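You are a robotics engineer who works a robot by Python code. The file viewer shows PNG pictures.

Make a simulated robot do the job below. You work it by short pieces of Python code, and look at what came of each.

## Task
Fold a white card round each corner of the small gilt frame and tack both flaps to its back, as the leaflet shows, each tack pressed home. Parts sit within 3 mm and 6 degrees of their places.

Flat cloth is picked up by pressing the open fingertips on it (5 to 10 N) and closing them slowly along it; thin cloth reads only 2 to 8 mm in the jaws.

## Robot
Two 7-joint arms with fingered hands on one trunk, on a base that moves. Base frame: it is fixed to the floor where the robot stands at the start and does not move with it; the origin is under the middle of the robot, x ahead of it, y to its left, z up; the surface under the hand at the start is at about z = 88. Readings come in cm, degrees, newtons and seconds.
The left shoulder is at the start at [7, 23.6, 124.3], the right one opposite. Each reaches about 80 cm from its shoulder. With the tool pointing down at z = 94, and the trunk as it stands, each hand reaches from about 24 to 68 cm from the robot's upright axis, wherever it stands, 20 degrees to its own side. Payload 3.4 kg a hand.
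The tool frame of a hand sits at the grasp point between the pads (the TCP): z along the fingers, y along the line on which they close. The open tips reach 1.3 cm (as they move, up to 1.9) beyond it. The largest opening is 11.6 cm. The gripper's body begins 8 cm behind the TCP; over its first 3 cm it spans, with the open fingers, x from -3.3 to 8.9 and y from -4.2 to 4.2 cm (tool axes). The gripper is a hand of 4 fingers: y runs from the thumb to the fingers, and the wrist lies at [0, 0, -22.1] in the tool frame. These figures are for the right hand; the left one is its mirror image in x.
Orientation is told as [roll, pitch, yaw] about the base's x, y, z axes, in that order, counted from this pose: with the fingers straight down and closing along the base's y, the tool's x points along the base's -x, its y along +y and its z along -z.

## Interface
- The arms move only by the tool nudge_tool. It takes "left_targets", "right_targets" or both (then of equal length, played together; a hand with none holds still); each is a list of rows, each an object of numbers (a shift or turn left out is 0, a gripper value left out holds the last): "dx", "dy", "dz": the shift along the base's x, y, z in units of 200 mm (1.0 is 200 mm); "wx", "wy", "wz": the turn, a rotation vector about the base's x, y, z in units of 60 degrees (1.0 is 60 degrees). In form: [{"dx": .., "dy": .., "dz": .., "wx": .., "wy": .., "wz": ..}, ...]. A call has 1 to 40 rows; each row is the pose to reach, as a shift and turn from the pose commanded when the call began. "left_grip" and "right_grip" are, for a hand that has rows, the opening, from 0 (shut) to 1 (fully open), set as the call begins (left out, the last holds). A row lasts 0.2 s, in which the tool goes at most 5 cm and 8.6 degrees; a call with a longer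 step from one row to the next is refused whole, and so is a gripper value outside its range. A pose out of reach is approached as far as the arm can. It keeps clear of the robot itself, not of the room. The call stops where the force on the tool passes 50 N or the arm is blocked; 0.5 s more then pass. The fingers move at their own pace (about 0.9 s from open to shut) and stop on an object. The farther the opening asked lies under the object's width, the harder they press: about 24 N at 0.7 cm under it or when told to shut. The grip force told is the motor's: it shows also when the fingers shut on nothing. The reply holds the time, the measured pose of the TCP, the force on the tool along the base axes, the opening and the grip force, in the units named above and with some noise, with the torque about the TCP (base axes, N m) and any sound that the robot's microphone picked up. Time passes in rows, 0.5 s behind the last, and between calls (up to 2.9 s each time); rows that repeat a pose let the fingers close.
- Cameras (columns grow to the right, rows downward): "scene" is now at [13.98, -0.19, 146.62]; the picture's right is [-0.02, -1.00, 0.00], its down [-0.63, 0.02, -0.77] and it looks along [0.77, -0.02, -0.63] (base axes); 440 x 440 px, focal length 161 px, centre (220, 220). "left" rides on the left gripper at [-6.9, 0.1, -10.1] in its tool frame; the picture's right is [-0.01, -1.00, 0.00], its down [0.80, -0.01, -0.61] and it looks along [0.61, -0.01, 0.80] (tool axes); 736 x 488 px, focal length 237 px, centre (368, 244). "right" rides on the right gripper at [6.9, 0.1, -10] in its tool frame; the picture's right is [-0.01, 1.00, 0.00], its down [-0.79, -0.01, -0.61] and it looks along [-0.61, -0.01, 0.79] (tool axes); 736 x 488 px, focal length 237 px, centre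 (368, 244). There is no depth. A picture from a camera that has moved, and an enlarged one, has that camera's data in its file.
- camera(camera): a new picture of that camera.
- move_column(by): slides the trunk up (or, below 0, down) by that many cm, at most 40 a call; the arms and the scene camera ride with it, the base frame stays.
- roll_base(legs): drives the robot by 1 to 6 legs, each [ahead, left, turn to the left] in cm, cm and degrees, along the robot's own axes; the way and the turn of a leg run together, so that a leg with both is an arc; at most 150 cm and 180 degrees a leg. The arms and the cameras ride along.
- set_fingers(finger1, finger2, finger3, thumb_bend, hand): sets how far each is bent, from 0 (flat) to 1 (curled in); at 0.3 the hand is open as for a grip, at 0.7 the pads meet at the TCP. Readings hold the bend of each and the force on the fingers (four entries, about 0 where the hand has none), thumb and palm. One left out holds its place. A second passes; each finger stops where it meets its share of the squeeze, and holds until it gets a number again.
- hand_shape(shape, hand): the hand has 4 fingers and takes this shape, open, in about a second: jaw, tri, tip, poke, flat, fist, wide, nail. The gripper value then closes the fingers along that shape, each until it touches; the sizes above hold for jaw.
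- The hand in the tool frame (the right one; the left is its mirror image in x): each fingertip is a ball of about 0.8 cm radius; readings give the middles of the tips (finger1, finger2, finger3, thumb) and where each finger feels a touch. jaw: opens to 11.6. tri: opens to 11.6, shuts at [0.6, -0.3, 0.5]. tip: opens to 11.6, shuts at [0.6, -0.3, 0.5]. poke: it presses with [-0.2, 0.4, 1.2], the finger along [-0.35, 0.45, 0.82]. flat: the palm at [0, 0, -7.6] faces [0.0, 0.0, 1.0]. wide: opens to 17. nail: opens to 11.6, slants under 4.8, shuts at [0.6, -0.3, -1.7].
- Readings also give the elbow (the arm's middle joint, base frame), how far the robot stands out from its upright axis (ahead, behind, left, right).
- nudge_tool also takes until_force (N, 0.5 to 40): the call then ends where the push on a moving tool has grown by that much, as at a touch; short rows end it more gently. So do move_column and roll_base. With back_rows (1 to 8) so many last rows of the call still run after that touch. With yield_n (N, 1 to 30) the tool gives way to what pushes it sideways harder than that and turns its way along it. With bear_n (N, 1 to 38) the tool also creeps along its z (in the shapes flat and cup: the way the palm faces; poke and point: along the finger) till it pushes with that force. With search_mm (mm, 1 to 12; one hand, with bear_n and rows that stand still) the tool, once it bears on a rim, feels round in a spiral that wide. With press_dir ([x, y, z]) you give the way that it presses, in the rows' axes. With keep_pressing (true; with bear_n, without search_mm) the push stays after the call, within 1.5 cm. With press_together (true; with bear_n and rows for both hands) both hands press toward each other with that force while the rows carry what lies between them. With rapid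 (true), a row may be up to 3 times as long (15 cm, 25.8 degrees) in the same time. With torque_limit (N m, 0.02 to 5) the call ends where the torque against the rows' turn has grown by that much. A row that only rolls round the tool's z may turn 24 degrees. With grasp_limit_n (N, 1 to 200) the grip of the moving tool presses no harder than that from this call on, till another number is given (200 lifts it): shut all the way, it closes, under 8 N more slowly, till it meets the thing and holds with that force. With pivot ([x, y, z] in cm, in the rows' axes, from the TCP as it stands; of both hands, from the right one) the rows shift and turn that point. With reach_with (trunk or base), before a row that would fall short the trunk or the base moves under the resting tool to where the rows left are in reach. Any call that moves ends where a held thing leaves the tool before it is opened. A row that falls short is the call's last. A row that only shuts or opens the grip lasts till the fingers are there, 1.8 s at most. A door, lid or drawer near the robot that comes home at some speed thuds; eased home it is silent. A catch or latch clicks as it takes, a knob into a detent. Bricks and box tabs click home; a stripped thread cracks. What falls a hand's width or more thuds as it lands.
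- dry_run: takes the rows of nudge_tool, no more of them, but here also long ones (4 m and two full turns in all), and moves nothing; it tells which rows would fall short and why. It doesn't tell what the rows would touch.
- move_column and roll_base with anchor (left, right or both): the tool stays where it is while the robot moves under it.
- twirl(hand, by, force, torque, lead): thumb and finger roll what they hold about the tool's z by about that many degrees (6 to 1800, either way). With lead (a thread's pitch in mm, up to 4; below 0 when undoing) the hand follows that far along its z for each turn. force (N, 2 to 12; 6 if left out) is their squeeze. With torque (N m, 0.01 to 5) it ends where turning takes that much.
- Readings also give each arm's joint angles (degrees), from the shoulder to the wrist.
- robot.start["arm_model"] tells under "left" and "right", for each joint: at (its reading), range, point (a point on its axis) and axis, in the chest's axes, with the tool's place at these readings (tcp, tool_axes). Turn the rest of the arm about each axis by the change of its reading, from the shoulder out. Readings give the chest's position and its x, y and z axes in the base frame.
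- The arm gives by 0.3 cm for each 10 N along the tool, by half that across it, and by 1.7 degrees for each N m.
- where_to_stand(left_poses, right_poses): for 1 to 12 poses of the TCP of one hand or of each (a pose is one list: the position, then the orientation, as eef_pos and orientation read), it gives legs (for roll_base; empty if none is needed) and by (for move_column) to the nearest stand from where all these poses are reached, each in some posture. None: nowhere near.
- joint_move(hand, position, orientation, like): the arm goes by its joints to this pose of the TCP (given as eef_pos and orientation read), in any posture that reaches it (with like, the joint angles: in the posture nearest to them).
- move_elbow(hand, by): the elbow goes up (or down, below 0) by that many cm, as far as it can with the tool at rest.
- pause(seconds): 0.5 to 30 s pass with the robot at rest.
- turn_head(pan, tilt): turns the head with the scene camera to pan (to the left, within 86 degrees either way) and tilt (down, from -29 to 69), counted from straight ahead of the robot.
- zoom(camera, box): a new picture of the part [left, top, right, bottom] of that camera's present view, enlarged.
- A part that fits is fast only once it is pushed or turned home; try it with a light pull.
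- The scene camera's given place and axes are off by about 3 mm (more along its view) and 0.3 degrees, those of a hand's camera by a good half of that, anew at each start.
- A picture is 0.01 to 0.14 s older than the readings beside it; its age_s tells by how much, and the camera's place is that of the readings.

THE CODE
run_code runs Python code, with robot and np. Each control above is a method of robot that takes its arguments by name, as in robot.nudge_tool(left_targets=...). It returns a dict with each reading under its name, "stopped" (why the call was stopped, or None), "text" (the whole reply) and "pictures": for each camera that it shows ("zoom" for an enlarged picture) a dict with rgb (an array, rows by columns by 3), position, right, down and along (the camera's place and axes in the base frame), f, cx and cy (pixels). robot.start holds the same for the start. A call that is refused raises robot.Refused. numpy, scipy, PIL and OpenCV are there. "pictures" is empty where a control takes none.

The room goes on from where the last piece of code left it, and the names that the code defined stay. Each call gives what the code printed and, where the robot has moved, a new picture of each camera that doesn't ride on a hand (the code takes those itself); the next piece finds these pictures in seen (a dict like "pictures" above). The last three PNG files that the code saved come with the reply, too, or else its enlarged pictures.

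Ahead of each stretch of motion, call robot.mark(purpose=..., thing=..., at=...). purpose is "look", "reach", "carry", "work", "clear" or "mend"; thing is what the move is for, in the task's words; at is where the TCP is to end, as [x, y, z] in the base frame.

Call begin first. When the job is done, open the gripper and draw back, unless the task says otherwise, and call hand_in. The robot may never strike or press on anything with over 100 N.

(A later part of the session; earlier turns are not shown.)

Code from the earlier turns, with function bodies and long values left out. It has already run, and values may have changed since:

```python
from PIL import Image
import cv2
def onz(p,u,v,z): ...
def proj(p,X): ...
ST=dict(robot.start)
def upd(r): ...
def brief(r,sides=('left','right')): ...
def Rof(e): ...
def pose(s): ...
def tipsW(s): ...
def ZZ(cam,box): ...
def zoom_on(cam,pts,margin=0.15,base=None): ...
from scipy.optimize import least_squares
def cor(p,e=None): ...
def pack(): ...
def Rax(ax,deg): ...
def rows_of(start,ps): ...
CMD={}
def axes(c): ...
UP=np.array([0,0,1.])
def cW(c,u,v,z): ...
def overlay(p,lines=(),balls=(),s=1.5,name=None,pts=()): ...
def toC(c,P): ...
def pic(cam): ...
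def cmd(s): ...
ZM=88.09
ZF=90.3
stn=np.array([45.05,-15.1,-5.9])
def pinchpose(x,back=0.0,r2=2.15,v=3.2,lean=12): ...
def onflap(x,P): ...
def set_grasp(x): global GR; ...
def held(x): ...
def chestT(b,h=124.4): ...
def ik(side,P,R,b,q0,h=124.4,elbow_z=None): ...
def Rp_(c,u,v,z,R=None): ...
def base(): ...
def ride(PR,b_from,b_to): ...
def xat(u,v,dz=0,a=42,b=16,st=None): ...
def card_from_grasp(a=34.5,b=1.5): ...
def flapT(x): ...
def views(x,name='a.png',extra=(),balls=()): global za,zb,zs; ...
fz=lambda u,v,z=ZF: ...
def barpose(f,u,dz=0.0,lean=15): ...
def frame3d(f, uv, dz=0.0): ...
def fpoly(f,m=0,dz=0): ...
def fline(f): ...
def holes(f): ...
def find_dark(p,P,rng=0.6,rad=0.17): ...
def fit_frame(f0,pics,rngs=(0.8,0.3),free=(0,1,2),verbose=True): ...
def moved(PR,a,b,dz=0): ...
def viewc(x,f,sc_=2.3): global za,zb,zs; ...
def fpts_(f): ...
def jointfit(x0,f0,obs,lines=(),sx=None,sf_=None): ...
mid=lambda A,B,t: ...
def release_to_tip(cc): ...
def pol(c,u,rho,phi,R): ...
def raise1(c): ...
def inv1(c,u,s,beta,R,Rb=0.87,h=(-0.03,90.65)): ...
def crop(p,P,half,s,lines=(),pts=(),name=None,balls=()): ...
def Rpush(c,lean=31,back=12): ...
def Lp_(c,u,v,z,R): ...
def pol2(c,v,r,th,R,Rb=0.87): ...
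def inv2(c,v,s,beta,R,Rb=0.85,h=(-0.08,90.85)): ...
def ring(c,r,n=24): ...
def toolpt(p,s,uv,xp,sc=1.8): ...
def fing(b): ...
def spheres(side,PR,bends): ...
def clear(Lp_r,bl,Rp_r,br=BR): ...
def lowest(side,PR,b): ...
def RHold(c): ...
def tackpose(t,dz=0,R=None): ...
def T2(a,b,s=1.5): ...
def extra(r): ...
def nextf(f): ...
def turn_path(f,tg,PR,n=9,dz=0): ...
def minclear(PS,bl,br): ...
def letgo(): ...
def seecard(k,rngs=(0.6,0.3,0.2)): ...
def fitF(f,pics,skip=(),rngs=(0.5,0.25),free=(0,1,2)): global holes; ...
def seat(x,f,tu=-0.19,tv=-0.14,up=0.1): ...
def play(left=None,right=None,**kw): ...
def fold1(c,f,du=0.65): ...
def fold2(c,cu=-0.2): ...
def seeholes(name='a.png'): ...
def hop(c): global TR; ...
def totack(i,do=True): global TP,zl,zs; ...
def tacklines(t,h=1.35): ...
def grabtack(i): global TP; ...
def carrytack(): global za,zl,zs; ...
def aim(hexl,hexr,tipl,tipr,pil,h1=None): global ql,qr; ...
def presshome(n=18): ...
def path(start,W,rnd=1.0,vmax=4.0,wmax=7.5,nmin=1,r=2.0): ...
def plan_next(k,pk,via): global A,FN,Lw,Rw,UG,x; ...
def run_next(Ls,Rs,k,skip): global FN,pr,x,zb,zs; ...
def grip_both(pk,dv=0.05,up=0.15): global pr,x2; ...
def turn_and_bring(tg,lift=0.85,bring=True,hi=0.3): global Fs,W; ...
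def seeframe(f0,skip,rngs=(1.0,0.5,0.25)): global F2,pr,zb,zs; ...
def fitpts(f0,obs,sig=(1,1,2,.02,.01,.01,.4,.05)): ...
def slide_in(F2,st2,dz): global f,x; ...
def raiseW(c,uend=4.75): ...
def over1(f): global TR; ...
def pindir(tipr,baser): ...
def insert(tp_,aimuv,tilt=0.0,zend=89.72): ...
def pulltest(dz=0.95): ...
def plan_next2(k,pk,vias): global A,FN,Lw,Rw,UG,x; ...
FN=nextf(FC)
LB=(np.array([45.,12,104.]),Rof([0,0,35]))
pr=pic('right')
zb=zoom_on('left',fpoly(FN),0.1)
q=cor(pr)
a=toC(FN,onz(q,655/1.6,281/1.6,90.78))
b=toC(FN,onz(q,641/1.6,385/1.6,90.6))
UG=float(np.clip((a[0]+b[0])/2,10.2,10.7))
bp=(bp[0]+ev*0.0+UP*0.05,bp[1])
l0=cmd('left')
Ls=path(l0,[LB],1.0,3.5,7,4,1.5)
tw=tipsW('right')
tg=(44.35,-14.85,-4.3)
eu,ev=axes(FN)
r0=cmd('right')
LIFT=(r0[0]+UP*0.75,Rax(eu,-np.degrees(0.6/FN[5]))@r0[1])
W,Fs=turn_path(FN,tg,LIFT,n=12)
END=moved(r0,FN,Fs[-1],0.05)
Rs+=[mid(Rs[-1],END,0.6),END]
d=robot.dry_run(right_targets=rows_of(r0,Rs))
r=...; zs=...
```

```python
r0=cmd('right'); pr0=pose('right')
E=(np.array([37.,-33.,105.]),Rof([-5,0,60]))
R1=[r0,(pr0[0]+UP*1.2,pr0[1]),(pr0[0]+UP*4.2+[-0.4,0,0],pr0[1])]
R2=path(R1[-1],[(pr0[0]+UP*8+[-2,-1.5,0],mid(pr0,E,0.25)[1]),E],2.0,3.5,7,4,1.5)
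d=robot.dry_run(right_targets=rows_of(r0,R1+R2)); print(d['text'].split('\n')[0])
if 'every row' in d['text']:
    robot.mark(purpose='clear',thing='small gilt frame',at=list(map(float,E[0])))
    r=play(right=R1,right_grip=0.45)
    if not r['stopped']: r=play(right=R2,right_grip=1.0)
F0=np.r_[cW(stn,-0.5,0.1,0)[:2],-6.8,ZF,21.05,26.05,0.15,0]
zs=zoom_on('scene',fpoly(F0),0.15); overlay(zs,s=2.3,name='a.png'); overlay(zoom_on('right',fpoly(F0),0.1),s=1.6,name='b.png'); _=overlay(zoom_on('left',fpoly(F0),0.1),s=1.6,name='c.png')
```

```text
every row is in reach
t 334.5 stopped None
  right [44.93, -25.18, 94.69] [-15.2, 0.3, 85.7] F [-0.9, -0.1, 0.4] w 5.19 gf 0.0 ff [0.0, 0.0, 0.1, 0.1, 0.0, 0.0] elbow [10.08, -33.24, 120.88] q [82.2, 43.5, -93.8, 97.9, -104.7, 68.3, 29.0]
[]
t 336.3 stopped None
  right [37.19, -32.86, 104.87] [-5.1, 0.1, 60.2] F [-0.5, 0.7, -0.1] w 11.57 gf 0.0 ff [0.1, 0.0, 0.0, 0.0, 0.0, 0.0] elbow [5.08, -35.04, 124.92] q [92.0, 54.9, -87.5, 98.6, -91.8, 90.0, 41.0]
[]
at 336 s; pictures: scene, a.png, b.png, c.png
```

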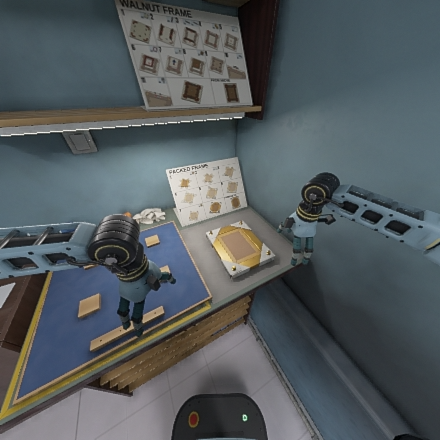

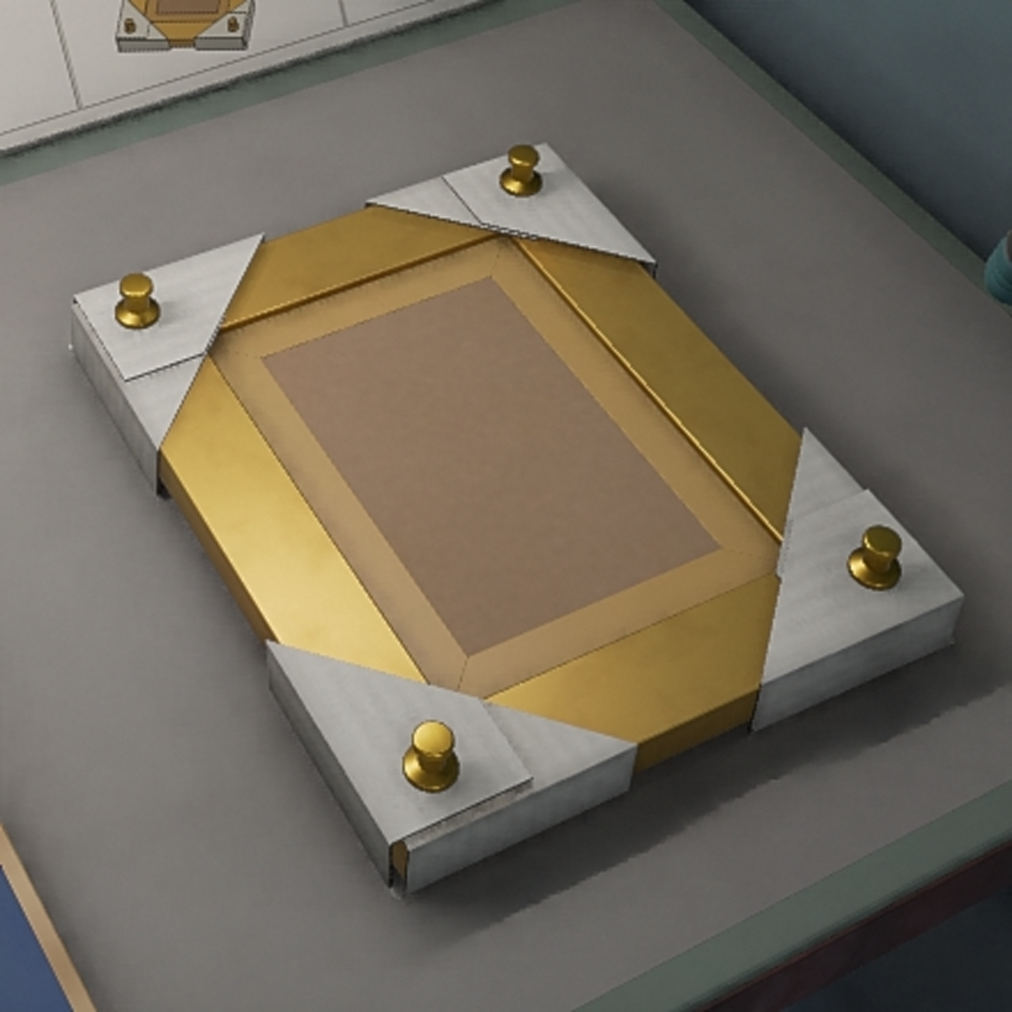

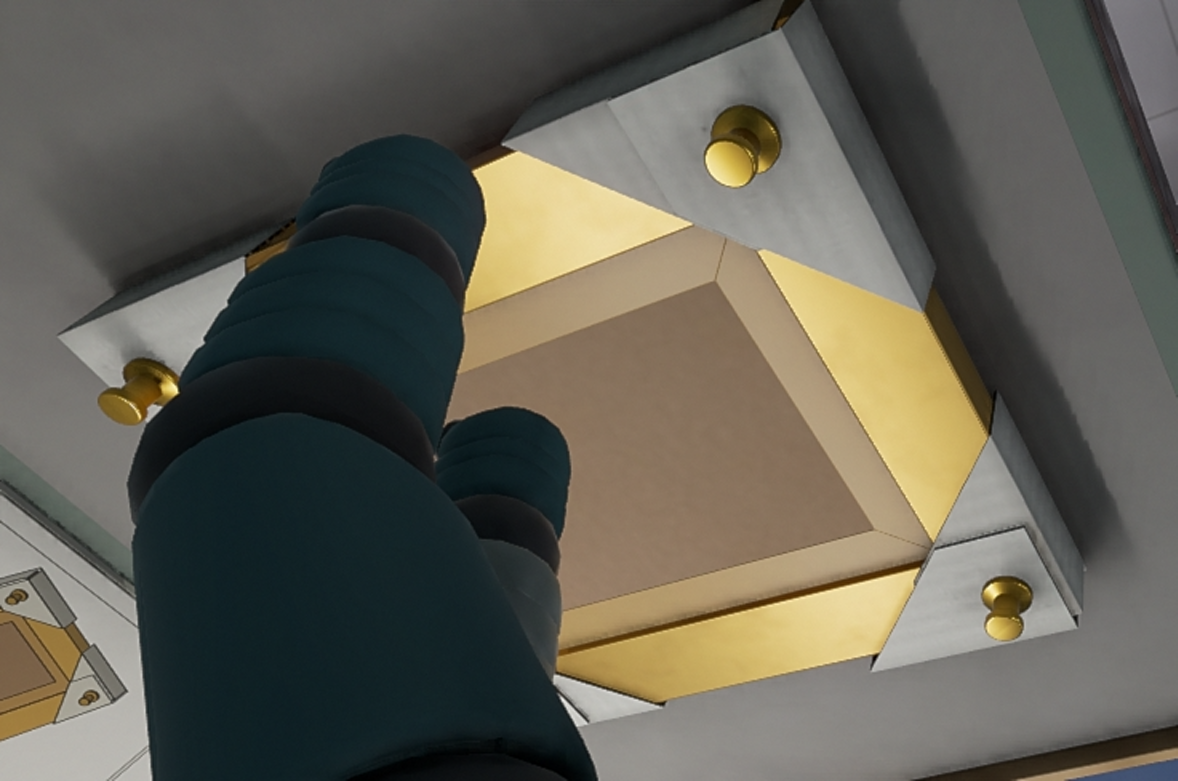

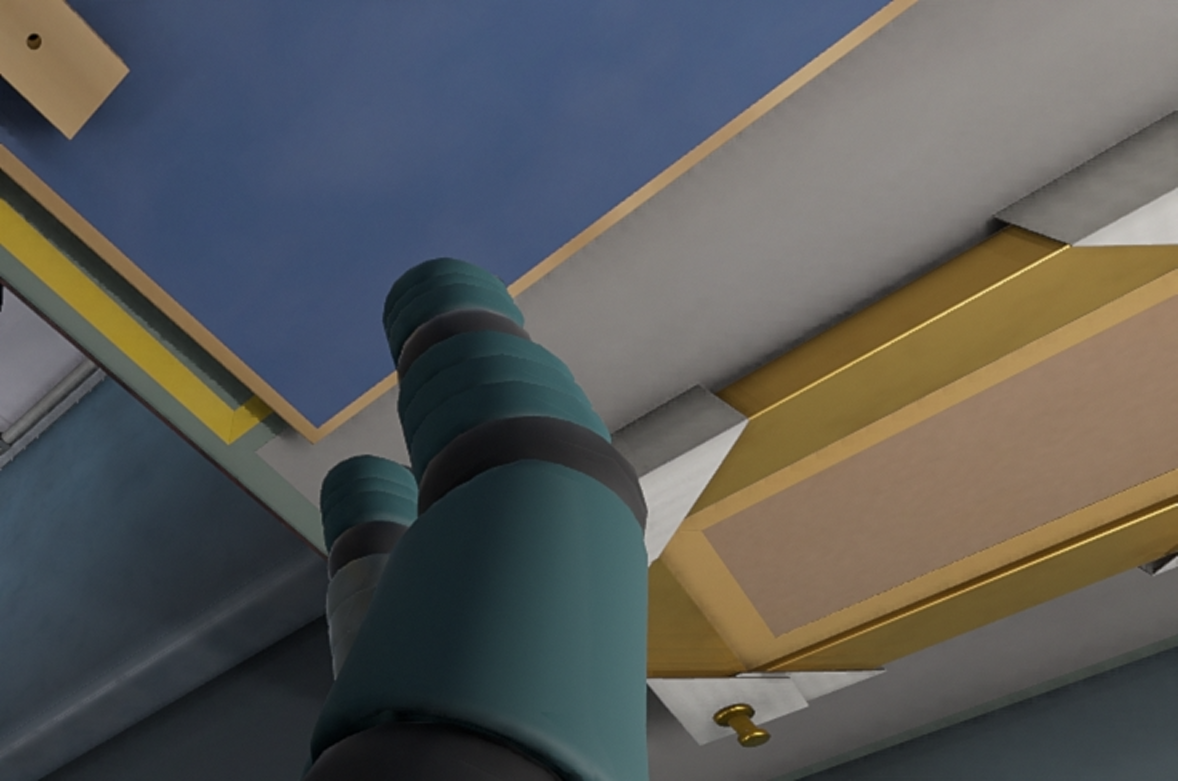

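```python
ims=[]
for u,v in ((2,24),(19,24),(2,2),(19,2)):
    H=cW(F0[:3],u,v,90.6); z=zoom_on('scene',[H],0); ims.append(crop(z,H,280,4))
Image.fromarray(np.vstack([np.hstack(ims[:2]),np.hstack(ims[2:])])).save('a.png')
z=ZZ('scene',[162,150,252,240]); _=overlay(z,s=2.4,name='b.png')
ims=[]
for u,v in ((2,2),(19,2)):
    H=cW(F0[:3],u,v,90.6); z=zoom_on('right',[H],0); ims.append(overlay(z,s=1.0))
Image.fromarray(np.hstack(ims)).save('c.png')
```

```text
at 336 s; pictures: a.png, b.png, c.png
```

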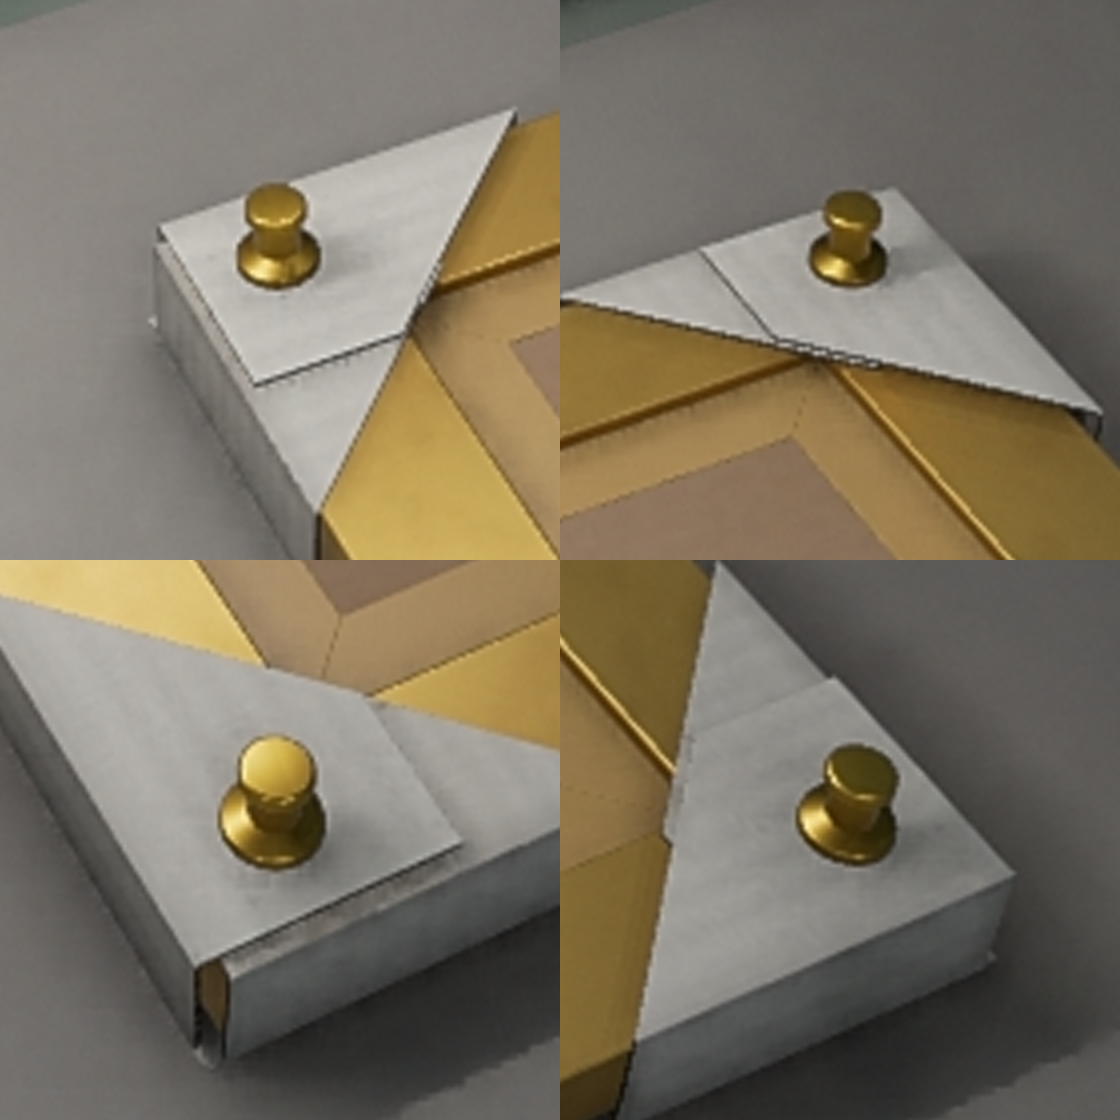

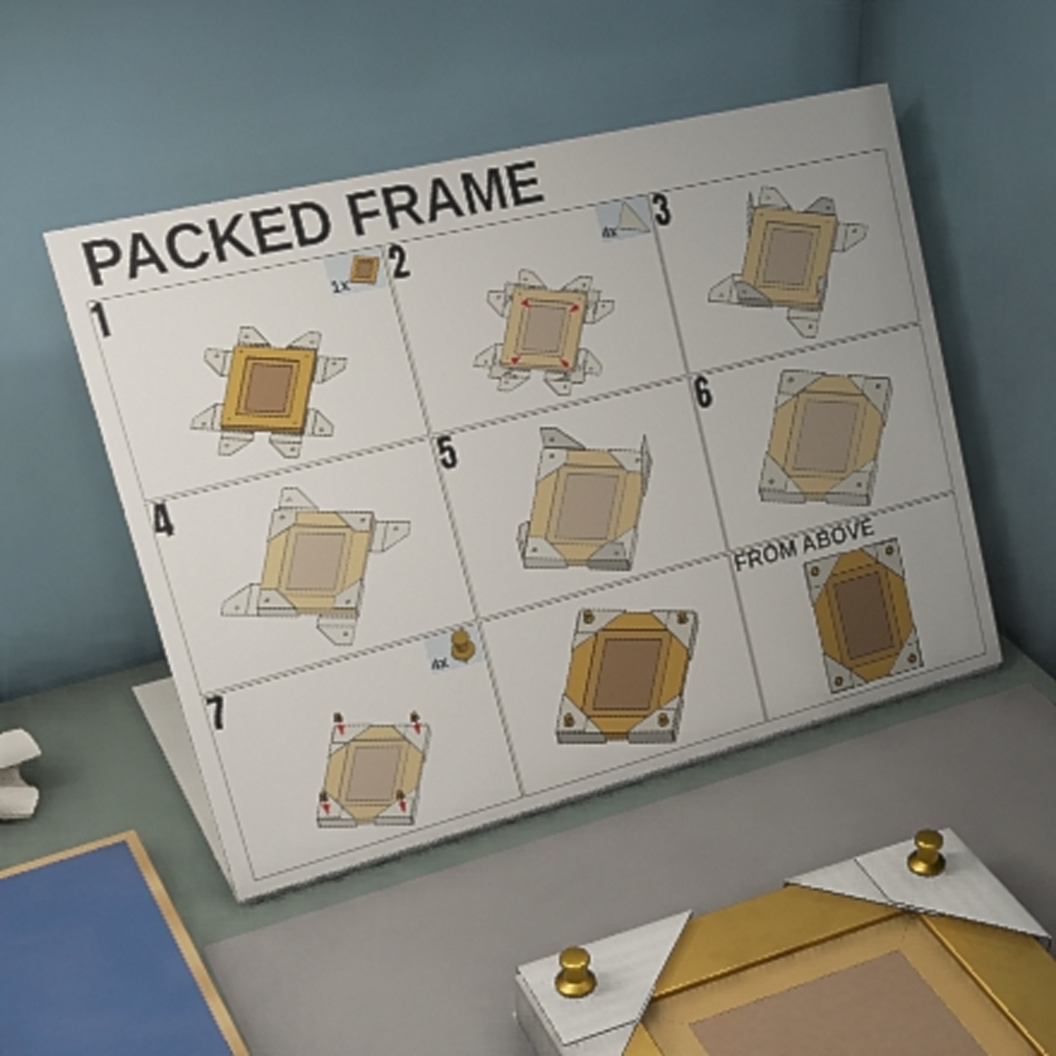

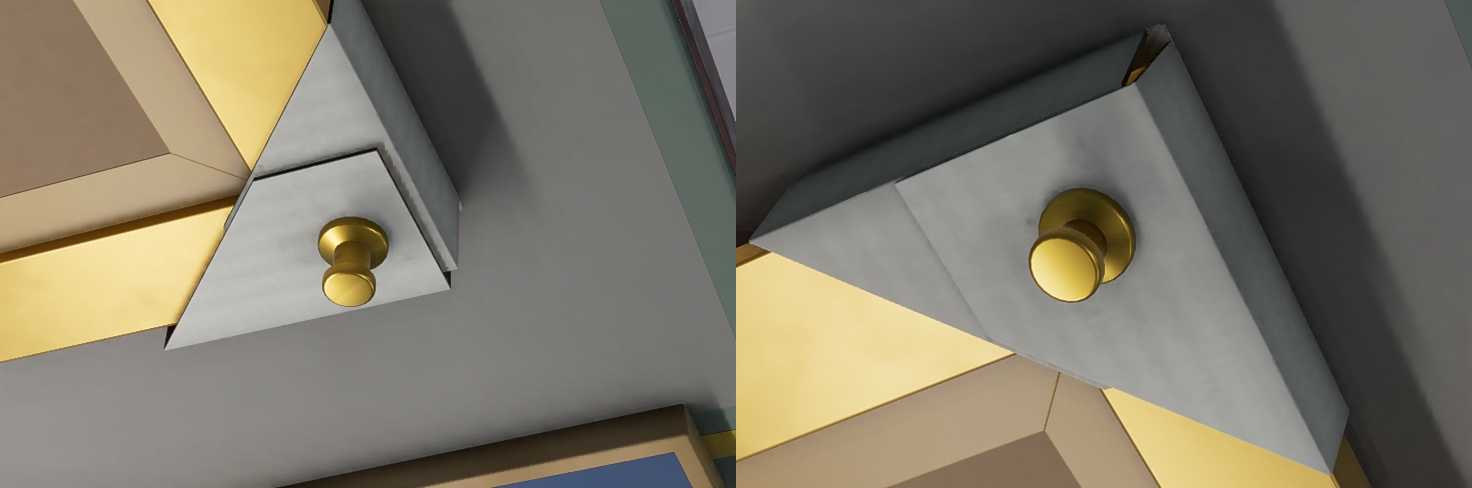

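```python
print(ZM,ZF)
ZS={};ZR={}
for k,(u,v) in dict(NL=(3.5,3.5),NR=(17.5,3.5),FL=(3.5,22.5),FR=(17.5,22.5)).items():
    H=cW(F0[:3],u,v,90.0); ZS[k]=zoom_on('scene',[H],0)
    ZR[k]=zoom_on('right',[cW(F0[:3],u+a,v+b,z) for a in (-4.5,4.5) for b in (-4.5,4.5) for z in (88,91)],0.05)
def cropxy(p,P,half,s):
    im=cv2.resize(p['rgb'],None,fx=s,fy=s,interpolation=cv2.INTER_CUBIC); uv=proj(cor(p),P)*s; h=half
    x0=int(np.clip(uv[0]-h,0,im.shape[1]-2*h)); y0=int(np.clip(uv[1]-h,0,im.shape[0]-2*h)); return im[y0:y0+2*h,x0:x0+2*h],(x0,y0)
OFF={}
im,OFF['NL']=cropxy(ZS['NL'],cW(F0[:3],3,3,90),500,5); Image.fromarray(im).save('a.png')
overlay(ZR['NL'],s=1.6,name='b.png'); _=overlay(ZR['NR'],s=1.6,name='c.png'); print(OFF)
```

```text
88.09 90.3
{'NL': (602, 650)}
at 336 s; pictures: a.png, b.png, c.png
```

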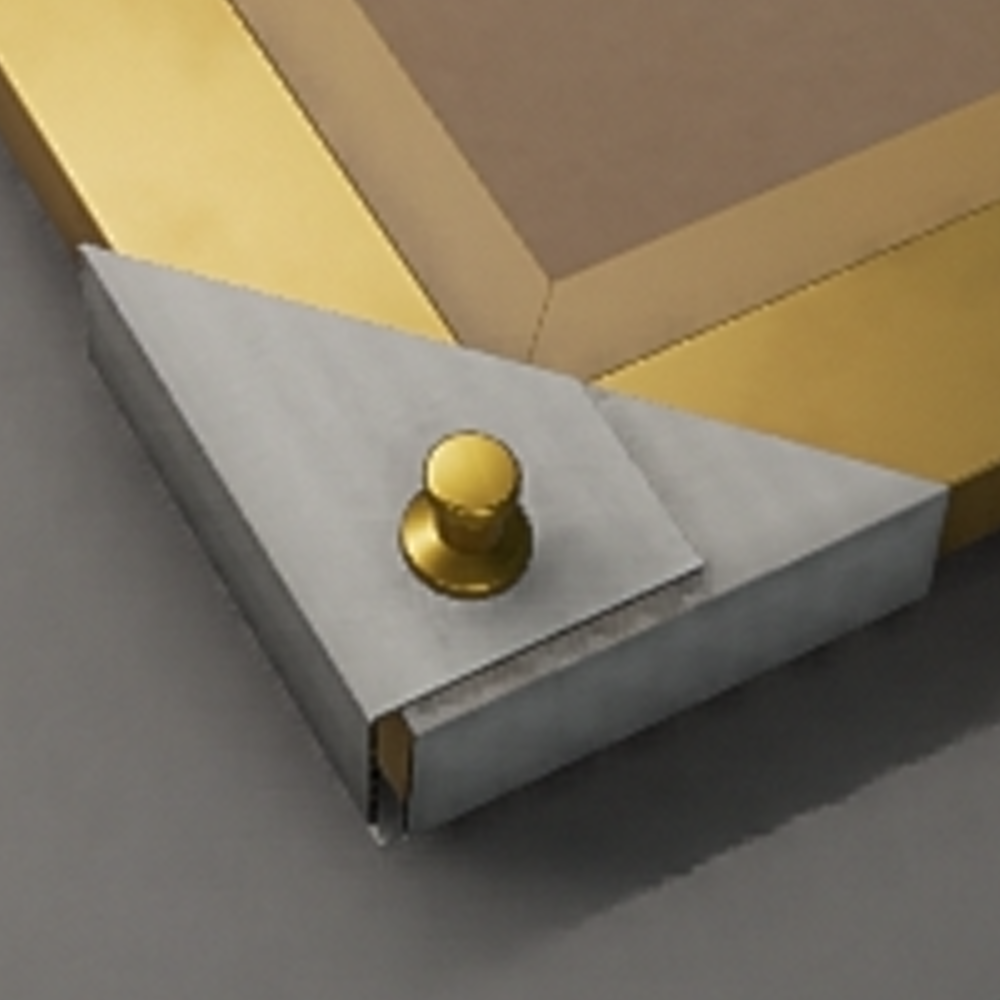

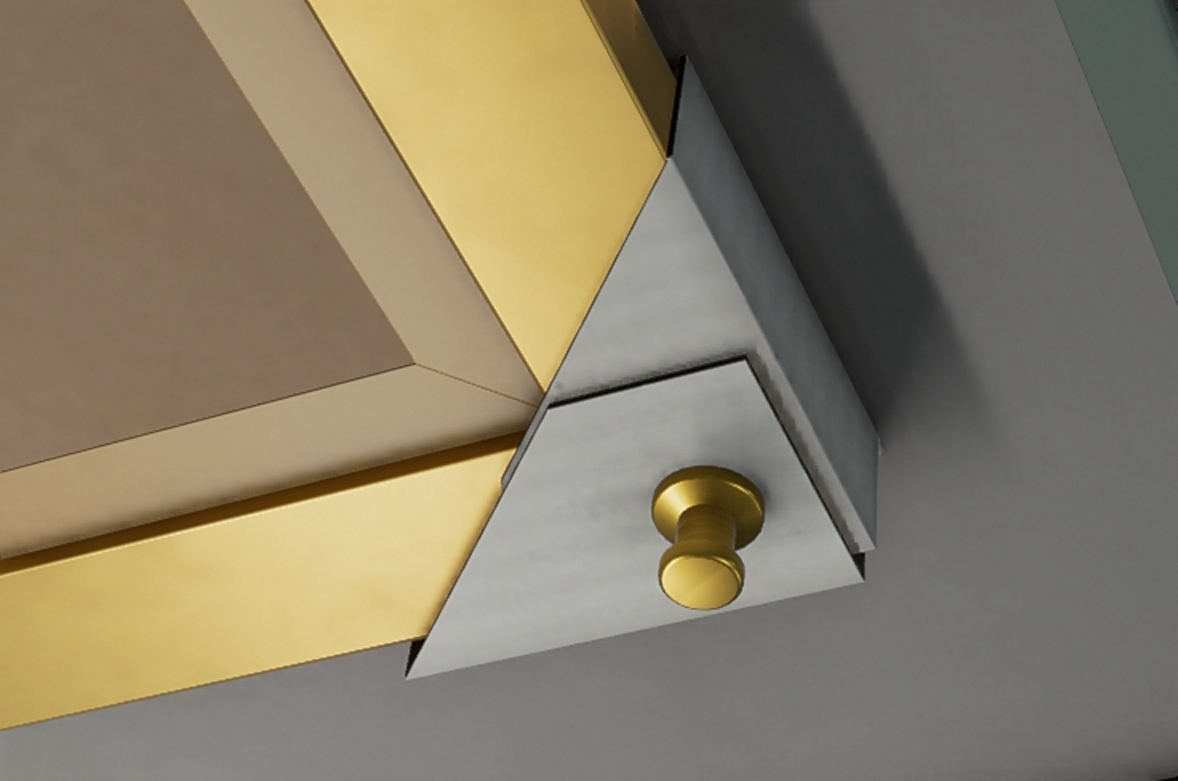

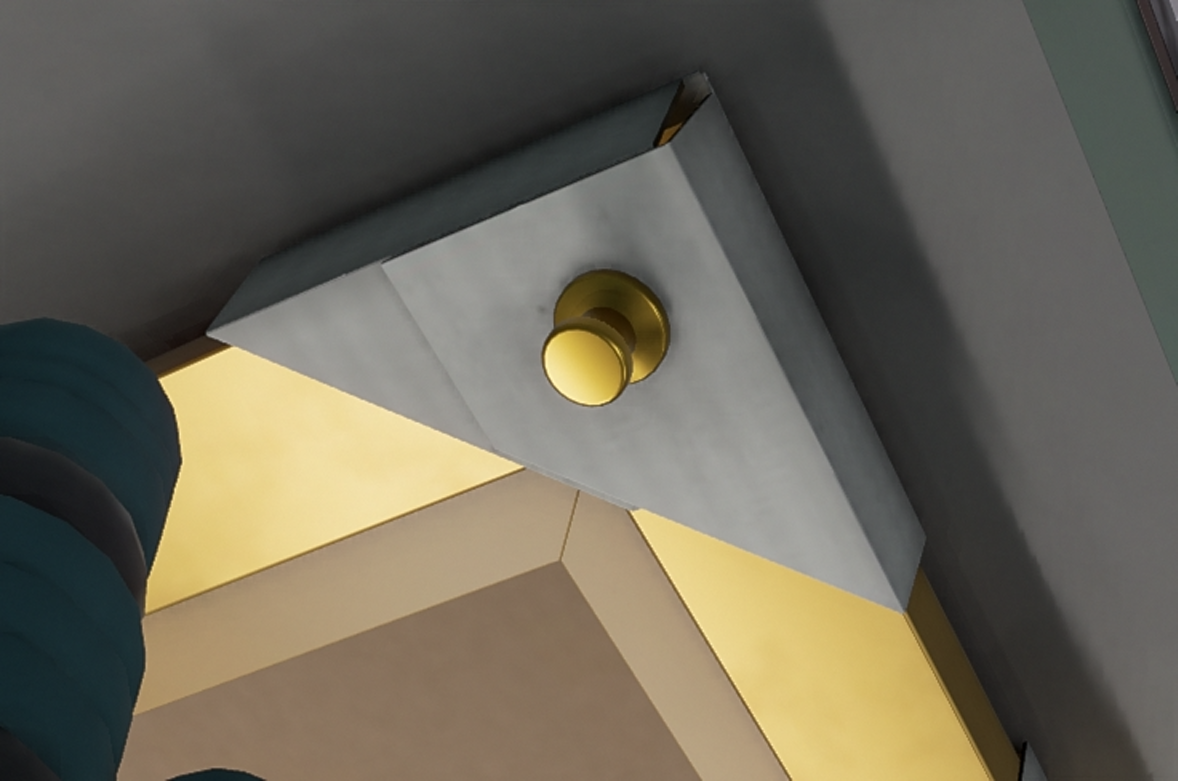

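```python
for k,(u,v),n in (('NR',(18,3),'a.png'),('FL',(3,23),'b.png'),('FR',(18,23),'c.png')):
    im,OFF[k]=cropxy(ZS[k],cW(F0[:3],u,v,90),500,5); Image.fromarray(im).save(n)
print(OFF)
```

```text
{'NL': (602, 650), 'NR': (672, 617), 'FL': (569, 583), 'FR': (626, 566)}
at 336 s; pictures: a.png, b.png, c.png
```

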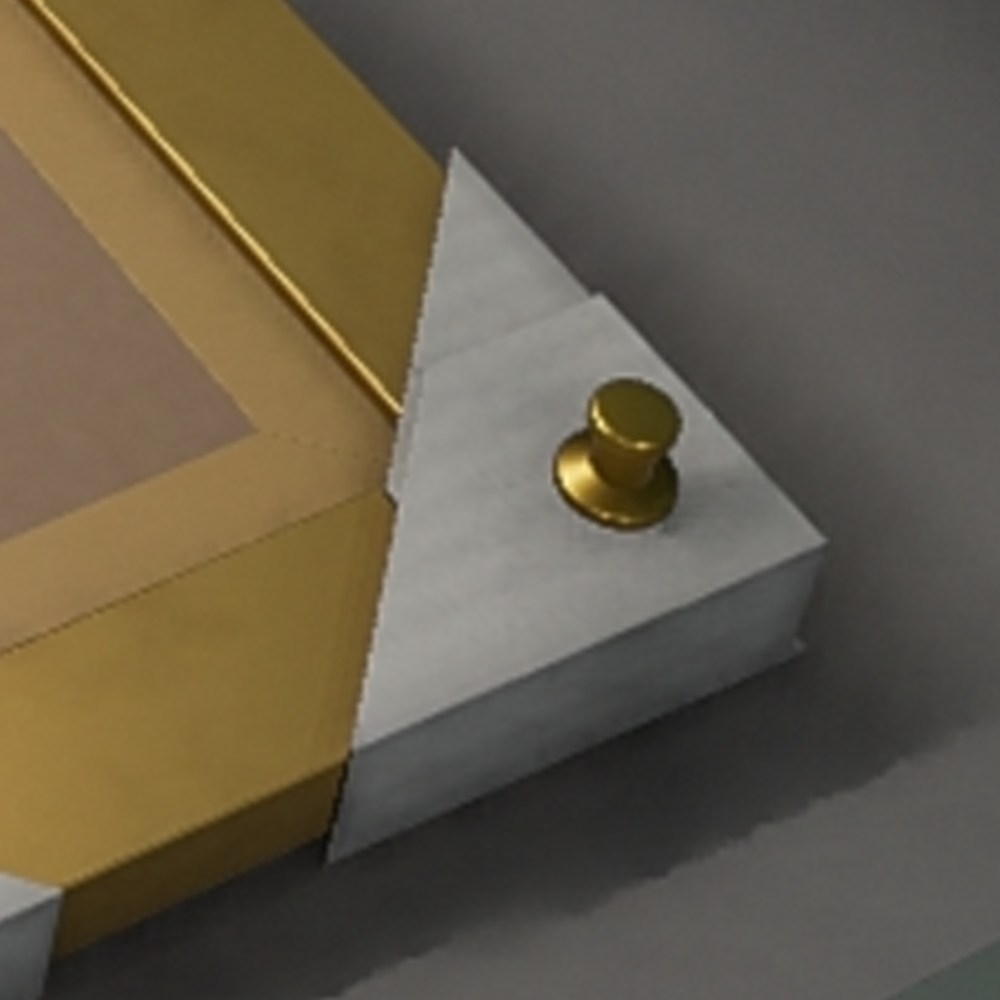

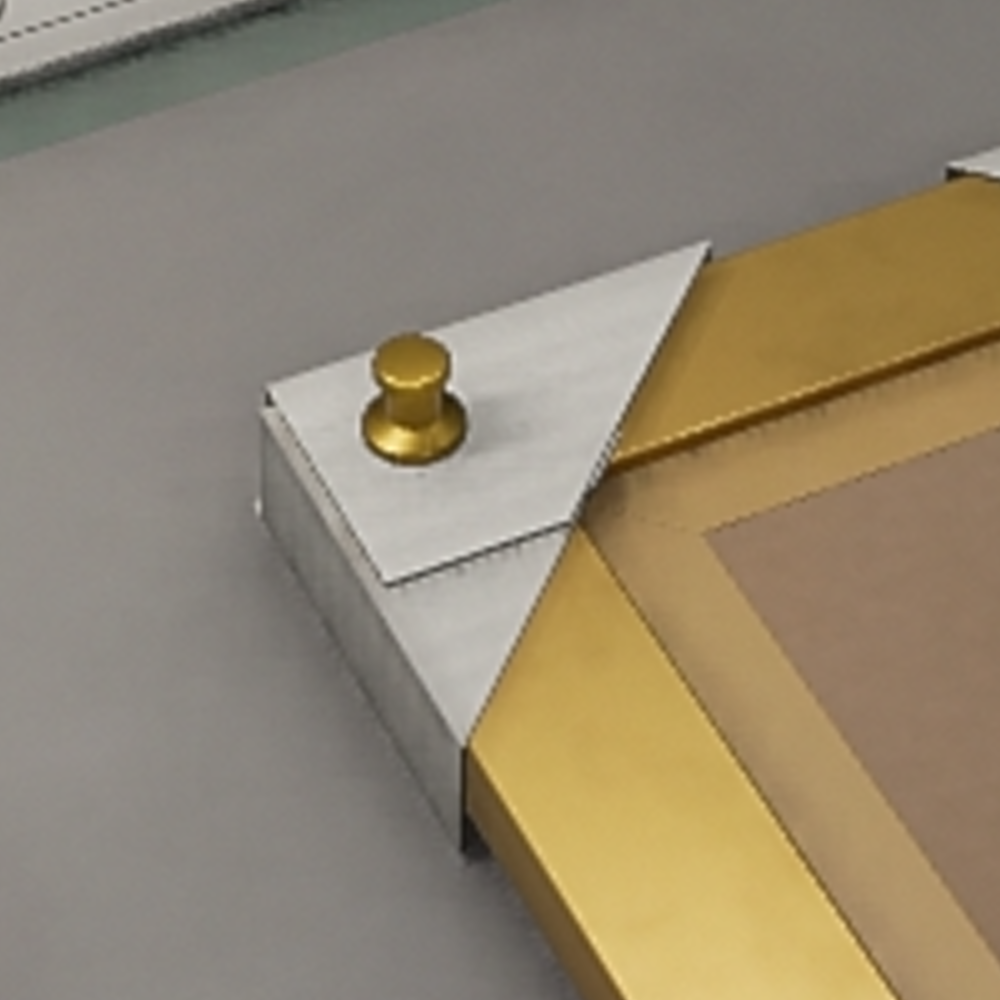

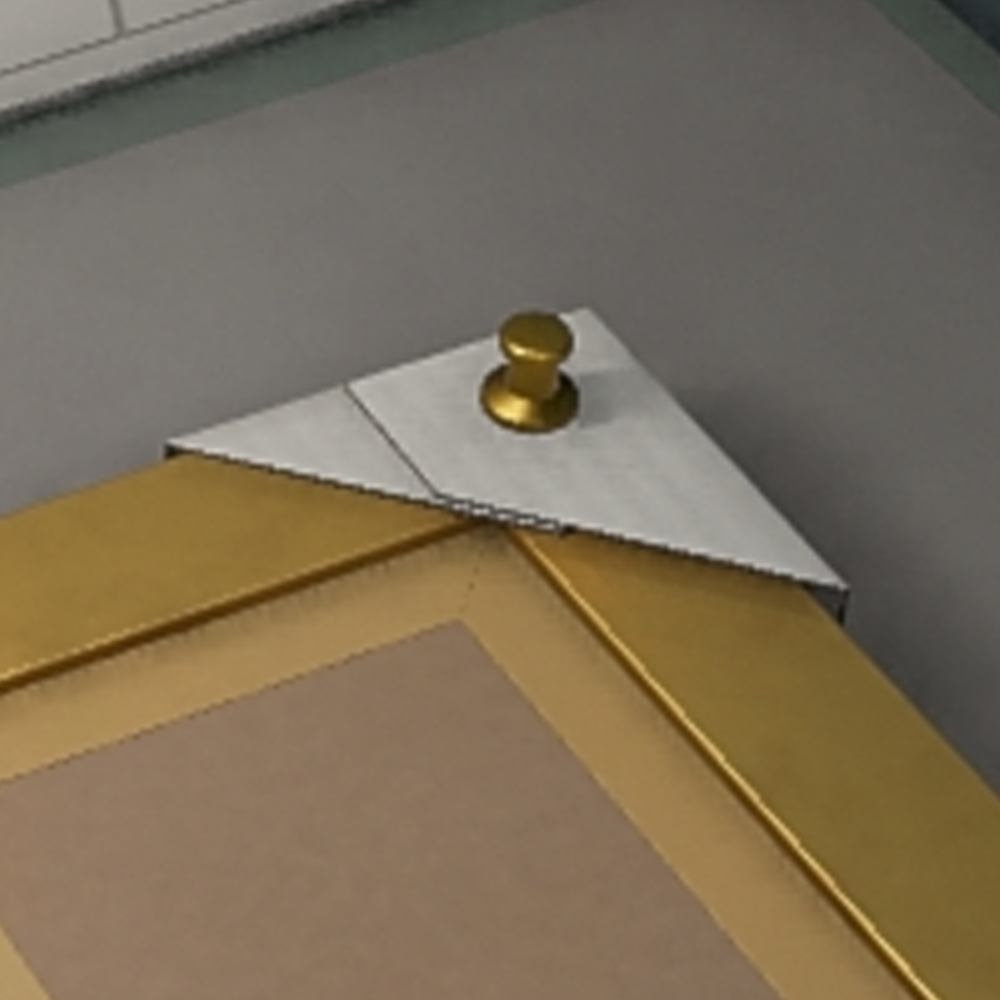

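```python
OB={'NL':[('s',dict(head=(472,472),col=(467,545),wo2=(80,245),wi2=(369,720),ti2=(703,564),to2=(581,378),wo1=(947,490),wi1=(415,735),O=(382,845),U=(928,595),V=(88,355),tape=(552,282))),
          ('r',dict(head=(701,581),col=(708,508),wo2=(405,679),wi2=(864,581),ti2=(745,360),to2=(549,408),wo1=(671,158),wi1=(875,547),U=(686,57),O=(884,446),tape=(415,364)))],
    'NR':[('s',dict(head=(636,413),col=(616,476),wo1=(454,148),ti2=(600,293),to2=(420,370),wi2=(826,541),wo2=(352,753),V=(328,864),O=(805,647),tape=(258,429))),
          ('r',dict(head=(584,366),col=(612,328),wo1=(207,333),U=(262,260),ti2=(381,264),to2=(491,447),wi2=(670,145),wo2=(903,612),V=(926,541),O=(706,71),tape=(562,560)))],
    'FL':[('s',dict(head=(412,358),col=(414,425),wi2=(266,387),wo2=(710,241),ti2=(386,581),to2=(571,518),wo1=(464,746),wi1=(261,410),U=(462,855),O=(254,508),tape=(705,533)))],
    'FR':[('s',dict(head=(536,334),col=(530,397),wo1=(165,443),ti2=(346,384),to2=(436,492),wi2=(588,308),wo2=(848,588),tape=(460,620)))]}
KS=['NL','NR','FL','FR']
def cornerf(k,f):
    Wd,Ht=f[3],f[4]; o={'NL':(0,0,0),'NR':(Wd,0,90),'FR':(Wd,Ht,180),'FL':(0,Ht,-90)}[k]
    return np.r_[cW(f[:3],o[0],o[1],0)[:2],f[2]+o[2]]
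def model(c,g):
    du,dv,dy,a1,a2=c; h=0.075; zb=g[0]; L,gp,w1,w2=8.48,0.28,2.44,2.64; P={}
    P['O']=(-0.02,-0.02,zb+0.03); P['U']=(L,-h,zb); P['V']=(-h,L,zb)
    t1=w1*np.sin(np.radians(a1))-h*0.8; t2=w2*np.sin(np.radians(a2))-h*0.8; z1=zb+w1+h*0.8+g[1]; z2=zb+w2+h*0.8+g[1]
    P['wi1']=(gp,t1,z1);P['wo1']=(L,t1,z1);P['wi2']=(t2,gp,z2);P['wo2']=(t2,L,z2);P['ti2']=(t2+5.06,gp,z2-0.03+g[2]);P['to2']=(t2+5.06,3.48,z2-0.03+g[2])
    cs,sn=np.cos(np.radians(dy)),np.sin(np.radians(dy))
    Q={k:(du+cs*p[0]-sn*p[1],dv+sn*p[0]+cs*p[1],p[2]) for k,p in P.items()}
    Q['head']=(1.9,1.9,g[3]);Q['col']=(1.9,1.9,g[4]);Q['tape']=(g[5],g[5],g[6]); return Q
y0=np.r_[F0[:3],21.05,26.05, 88.165,0,0,92.6,91.0,5.6,90.0, np.tile([-0.125,-0.125,0,0,0],4),np.zeros(6)]
sg=np.r_[1,1,2,.05,.05, .05,.05,.05,.3,.15,.5,.3, np.tile([.5,.5,5,10,10],4),[.15]*6]
def fn(y,det=False):
    r=[(y-y0)/sg]
    for i,k in enumerate(KS):
        c=cornerf(k,y[:5]); Q=model(y[12+5*i:17+5*i],y[5:12])
        for cam,d in OB[k]:
            q=cor(ZS[k] if cam=='s' else ZR[k]); q['position']=q['position']+(y[32:35] if cam=='s' else y[35:38])
            for n,uv in d.items():
                px=(np.array(uv)+OFF[k])/5 if cam=='s' else np.array(uv)/1.6; P=cW(c,*Q[n])
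                e=(proj(q,P)-px)*((P-q['position'])@q['along'])/q['f']; r.append(e/0.04)
                if det and np.abs(e).max()>0.1: print(k,cam,n,e)
    return np.concatenate(r)
s=least_squares(fn,y0,loss='soft_l1'); y=s.x; fn(y,True)
print('frame',y[:5],'start',stn,'g',y[5:12],'cams',y[32:])
for i,k in enumerate(KS):
    c=y[12+5*i:17+5*i]; Q=model(c,y[5:12]); N=model([-0.125,-0.125,0,0,0],y[5:12])
    dv={n:np.round(np.array(Q[n])[:2]-np.array(N[n])[:2],2) for n in ('O','U','V')}
    print(k,'du,dv,yaw,wall leans',c,'off',dv,'base centre',np.linalg.norm(sum(dv.values())/3).round(2))
```

```text
NL r O [-0.06  0.12]
frame [ 45.5  -14.68  -7.24  21.02  26.01] start [ 45.05 -15.1   -5.9 ] g [88.15 -0.05  0.08 92.42 90.94  5.43 90.06] cams [-0.04  0.02  0.11  0.04 -0.02  0.23]
NL du,dv,yaw,wall leans [-0.3  -0.05 -0.03 -0.02 -2.98] off {'O': array([-0.17,  0.07]), 'U': array([-0.17,  0.07]), 'V': array([-0.17,  0.07])} base centre 0.18
NR du,dv,yaw,wall leans [-0.2  -0.42 -0.95  7.77  0.51] off {'O': array([-0.07, -0.29]), 'U': array([-0.08, -0.43]), 'V': array([ 0.07, -0.29])} base centre 0.34
FL du,dv,yaw,wall leans [-0.15 -0.15 -0.22  2.92  0.67] off {'O': array([-0.02, -0.03]), 'U': array([-0.02, -0.06]), 'V': array([ 0.01, -0.03])} base centre 0.04
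FR du,dv,yaw,wall leans [-0.45 -0.16 -0.82  2.97  0.39] off {'O': array([-0.33, -0.03]), 'U': array([-0.33, -0.15]), 'V': array([-0.21, -0.03])} base centre 0.3
at 336 s; pictures: none, as the robot has not moved
```

```python
FF=np.r_[y[:3],ZF,y[3:5],0.15,0]; YFIT=y.copy()
overlay(ZR['FR'],s=1.6,name='a.png')
zl=zoom_on('left',[cW(FF[:3],21,26,90),cW(FF[:3],13,17,90)],0.3); overlay(zl,s=1.6,name='b.png')
ps=pic('scene'); q=cor(ps)
for uv in ((309,258),(243,204),(275,231)): print(uv,onz(q,*uv,88.0))
z=ZZ('scene',[200,150,350,300]); _=overlay(z,s=2.3,name='c.png')
print({k:v for k,v in ST.items() if 'chest' in k or 'stands' in k or 'trunk' in k or 'robot' in k})
```

```text
(309, 258) [ 34.73 -49.2   88.  ]
(243, 204) [ 83.75 -52.46  88.  ]
(275, 231) [ 54.93 -50.08  88.  ]
{'trunk travel left (down, up)': [-74.8, 19.2], 'robot x, y, heading': [7.63, 15.98, -32.5], 'stands out': [59.0, 26.3, 51.8, 51.0], 'chest position': [7.8, 15.92, 124.19], 'chest axes': [[0.8437, -0.5368, -0.0026], [0.5368, 0.8437, 0.0001], [0.0021, -0.0015, 1.0]]}
at 336 s; pictures: a.png, b.png, c.png
```

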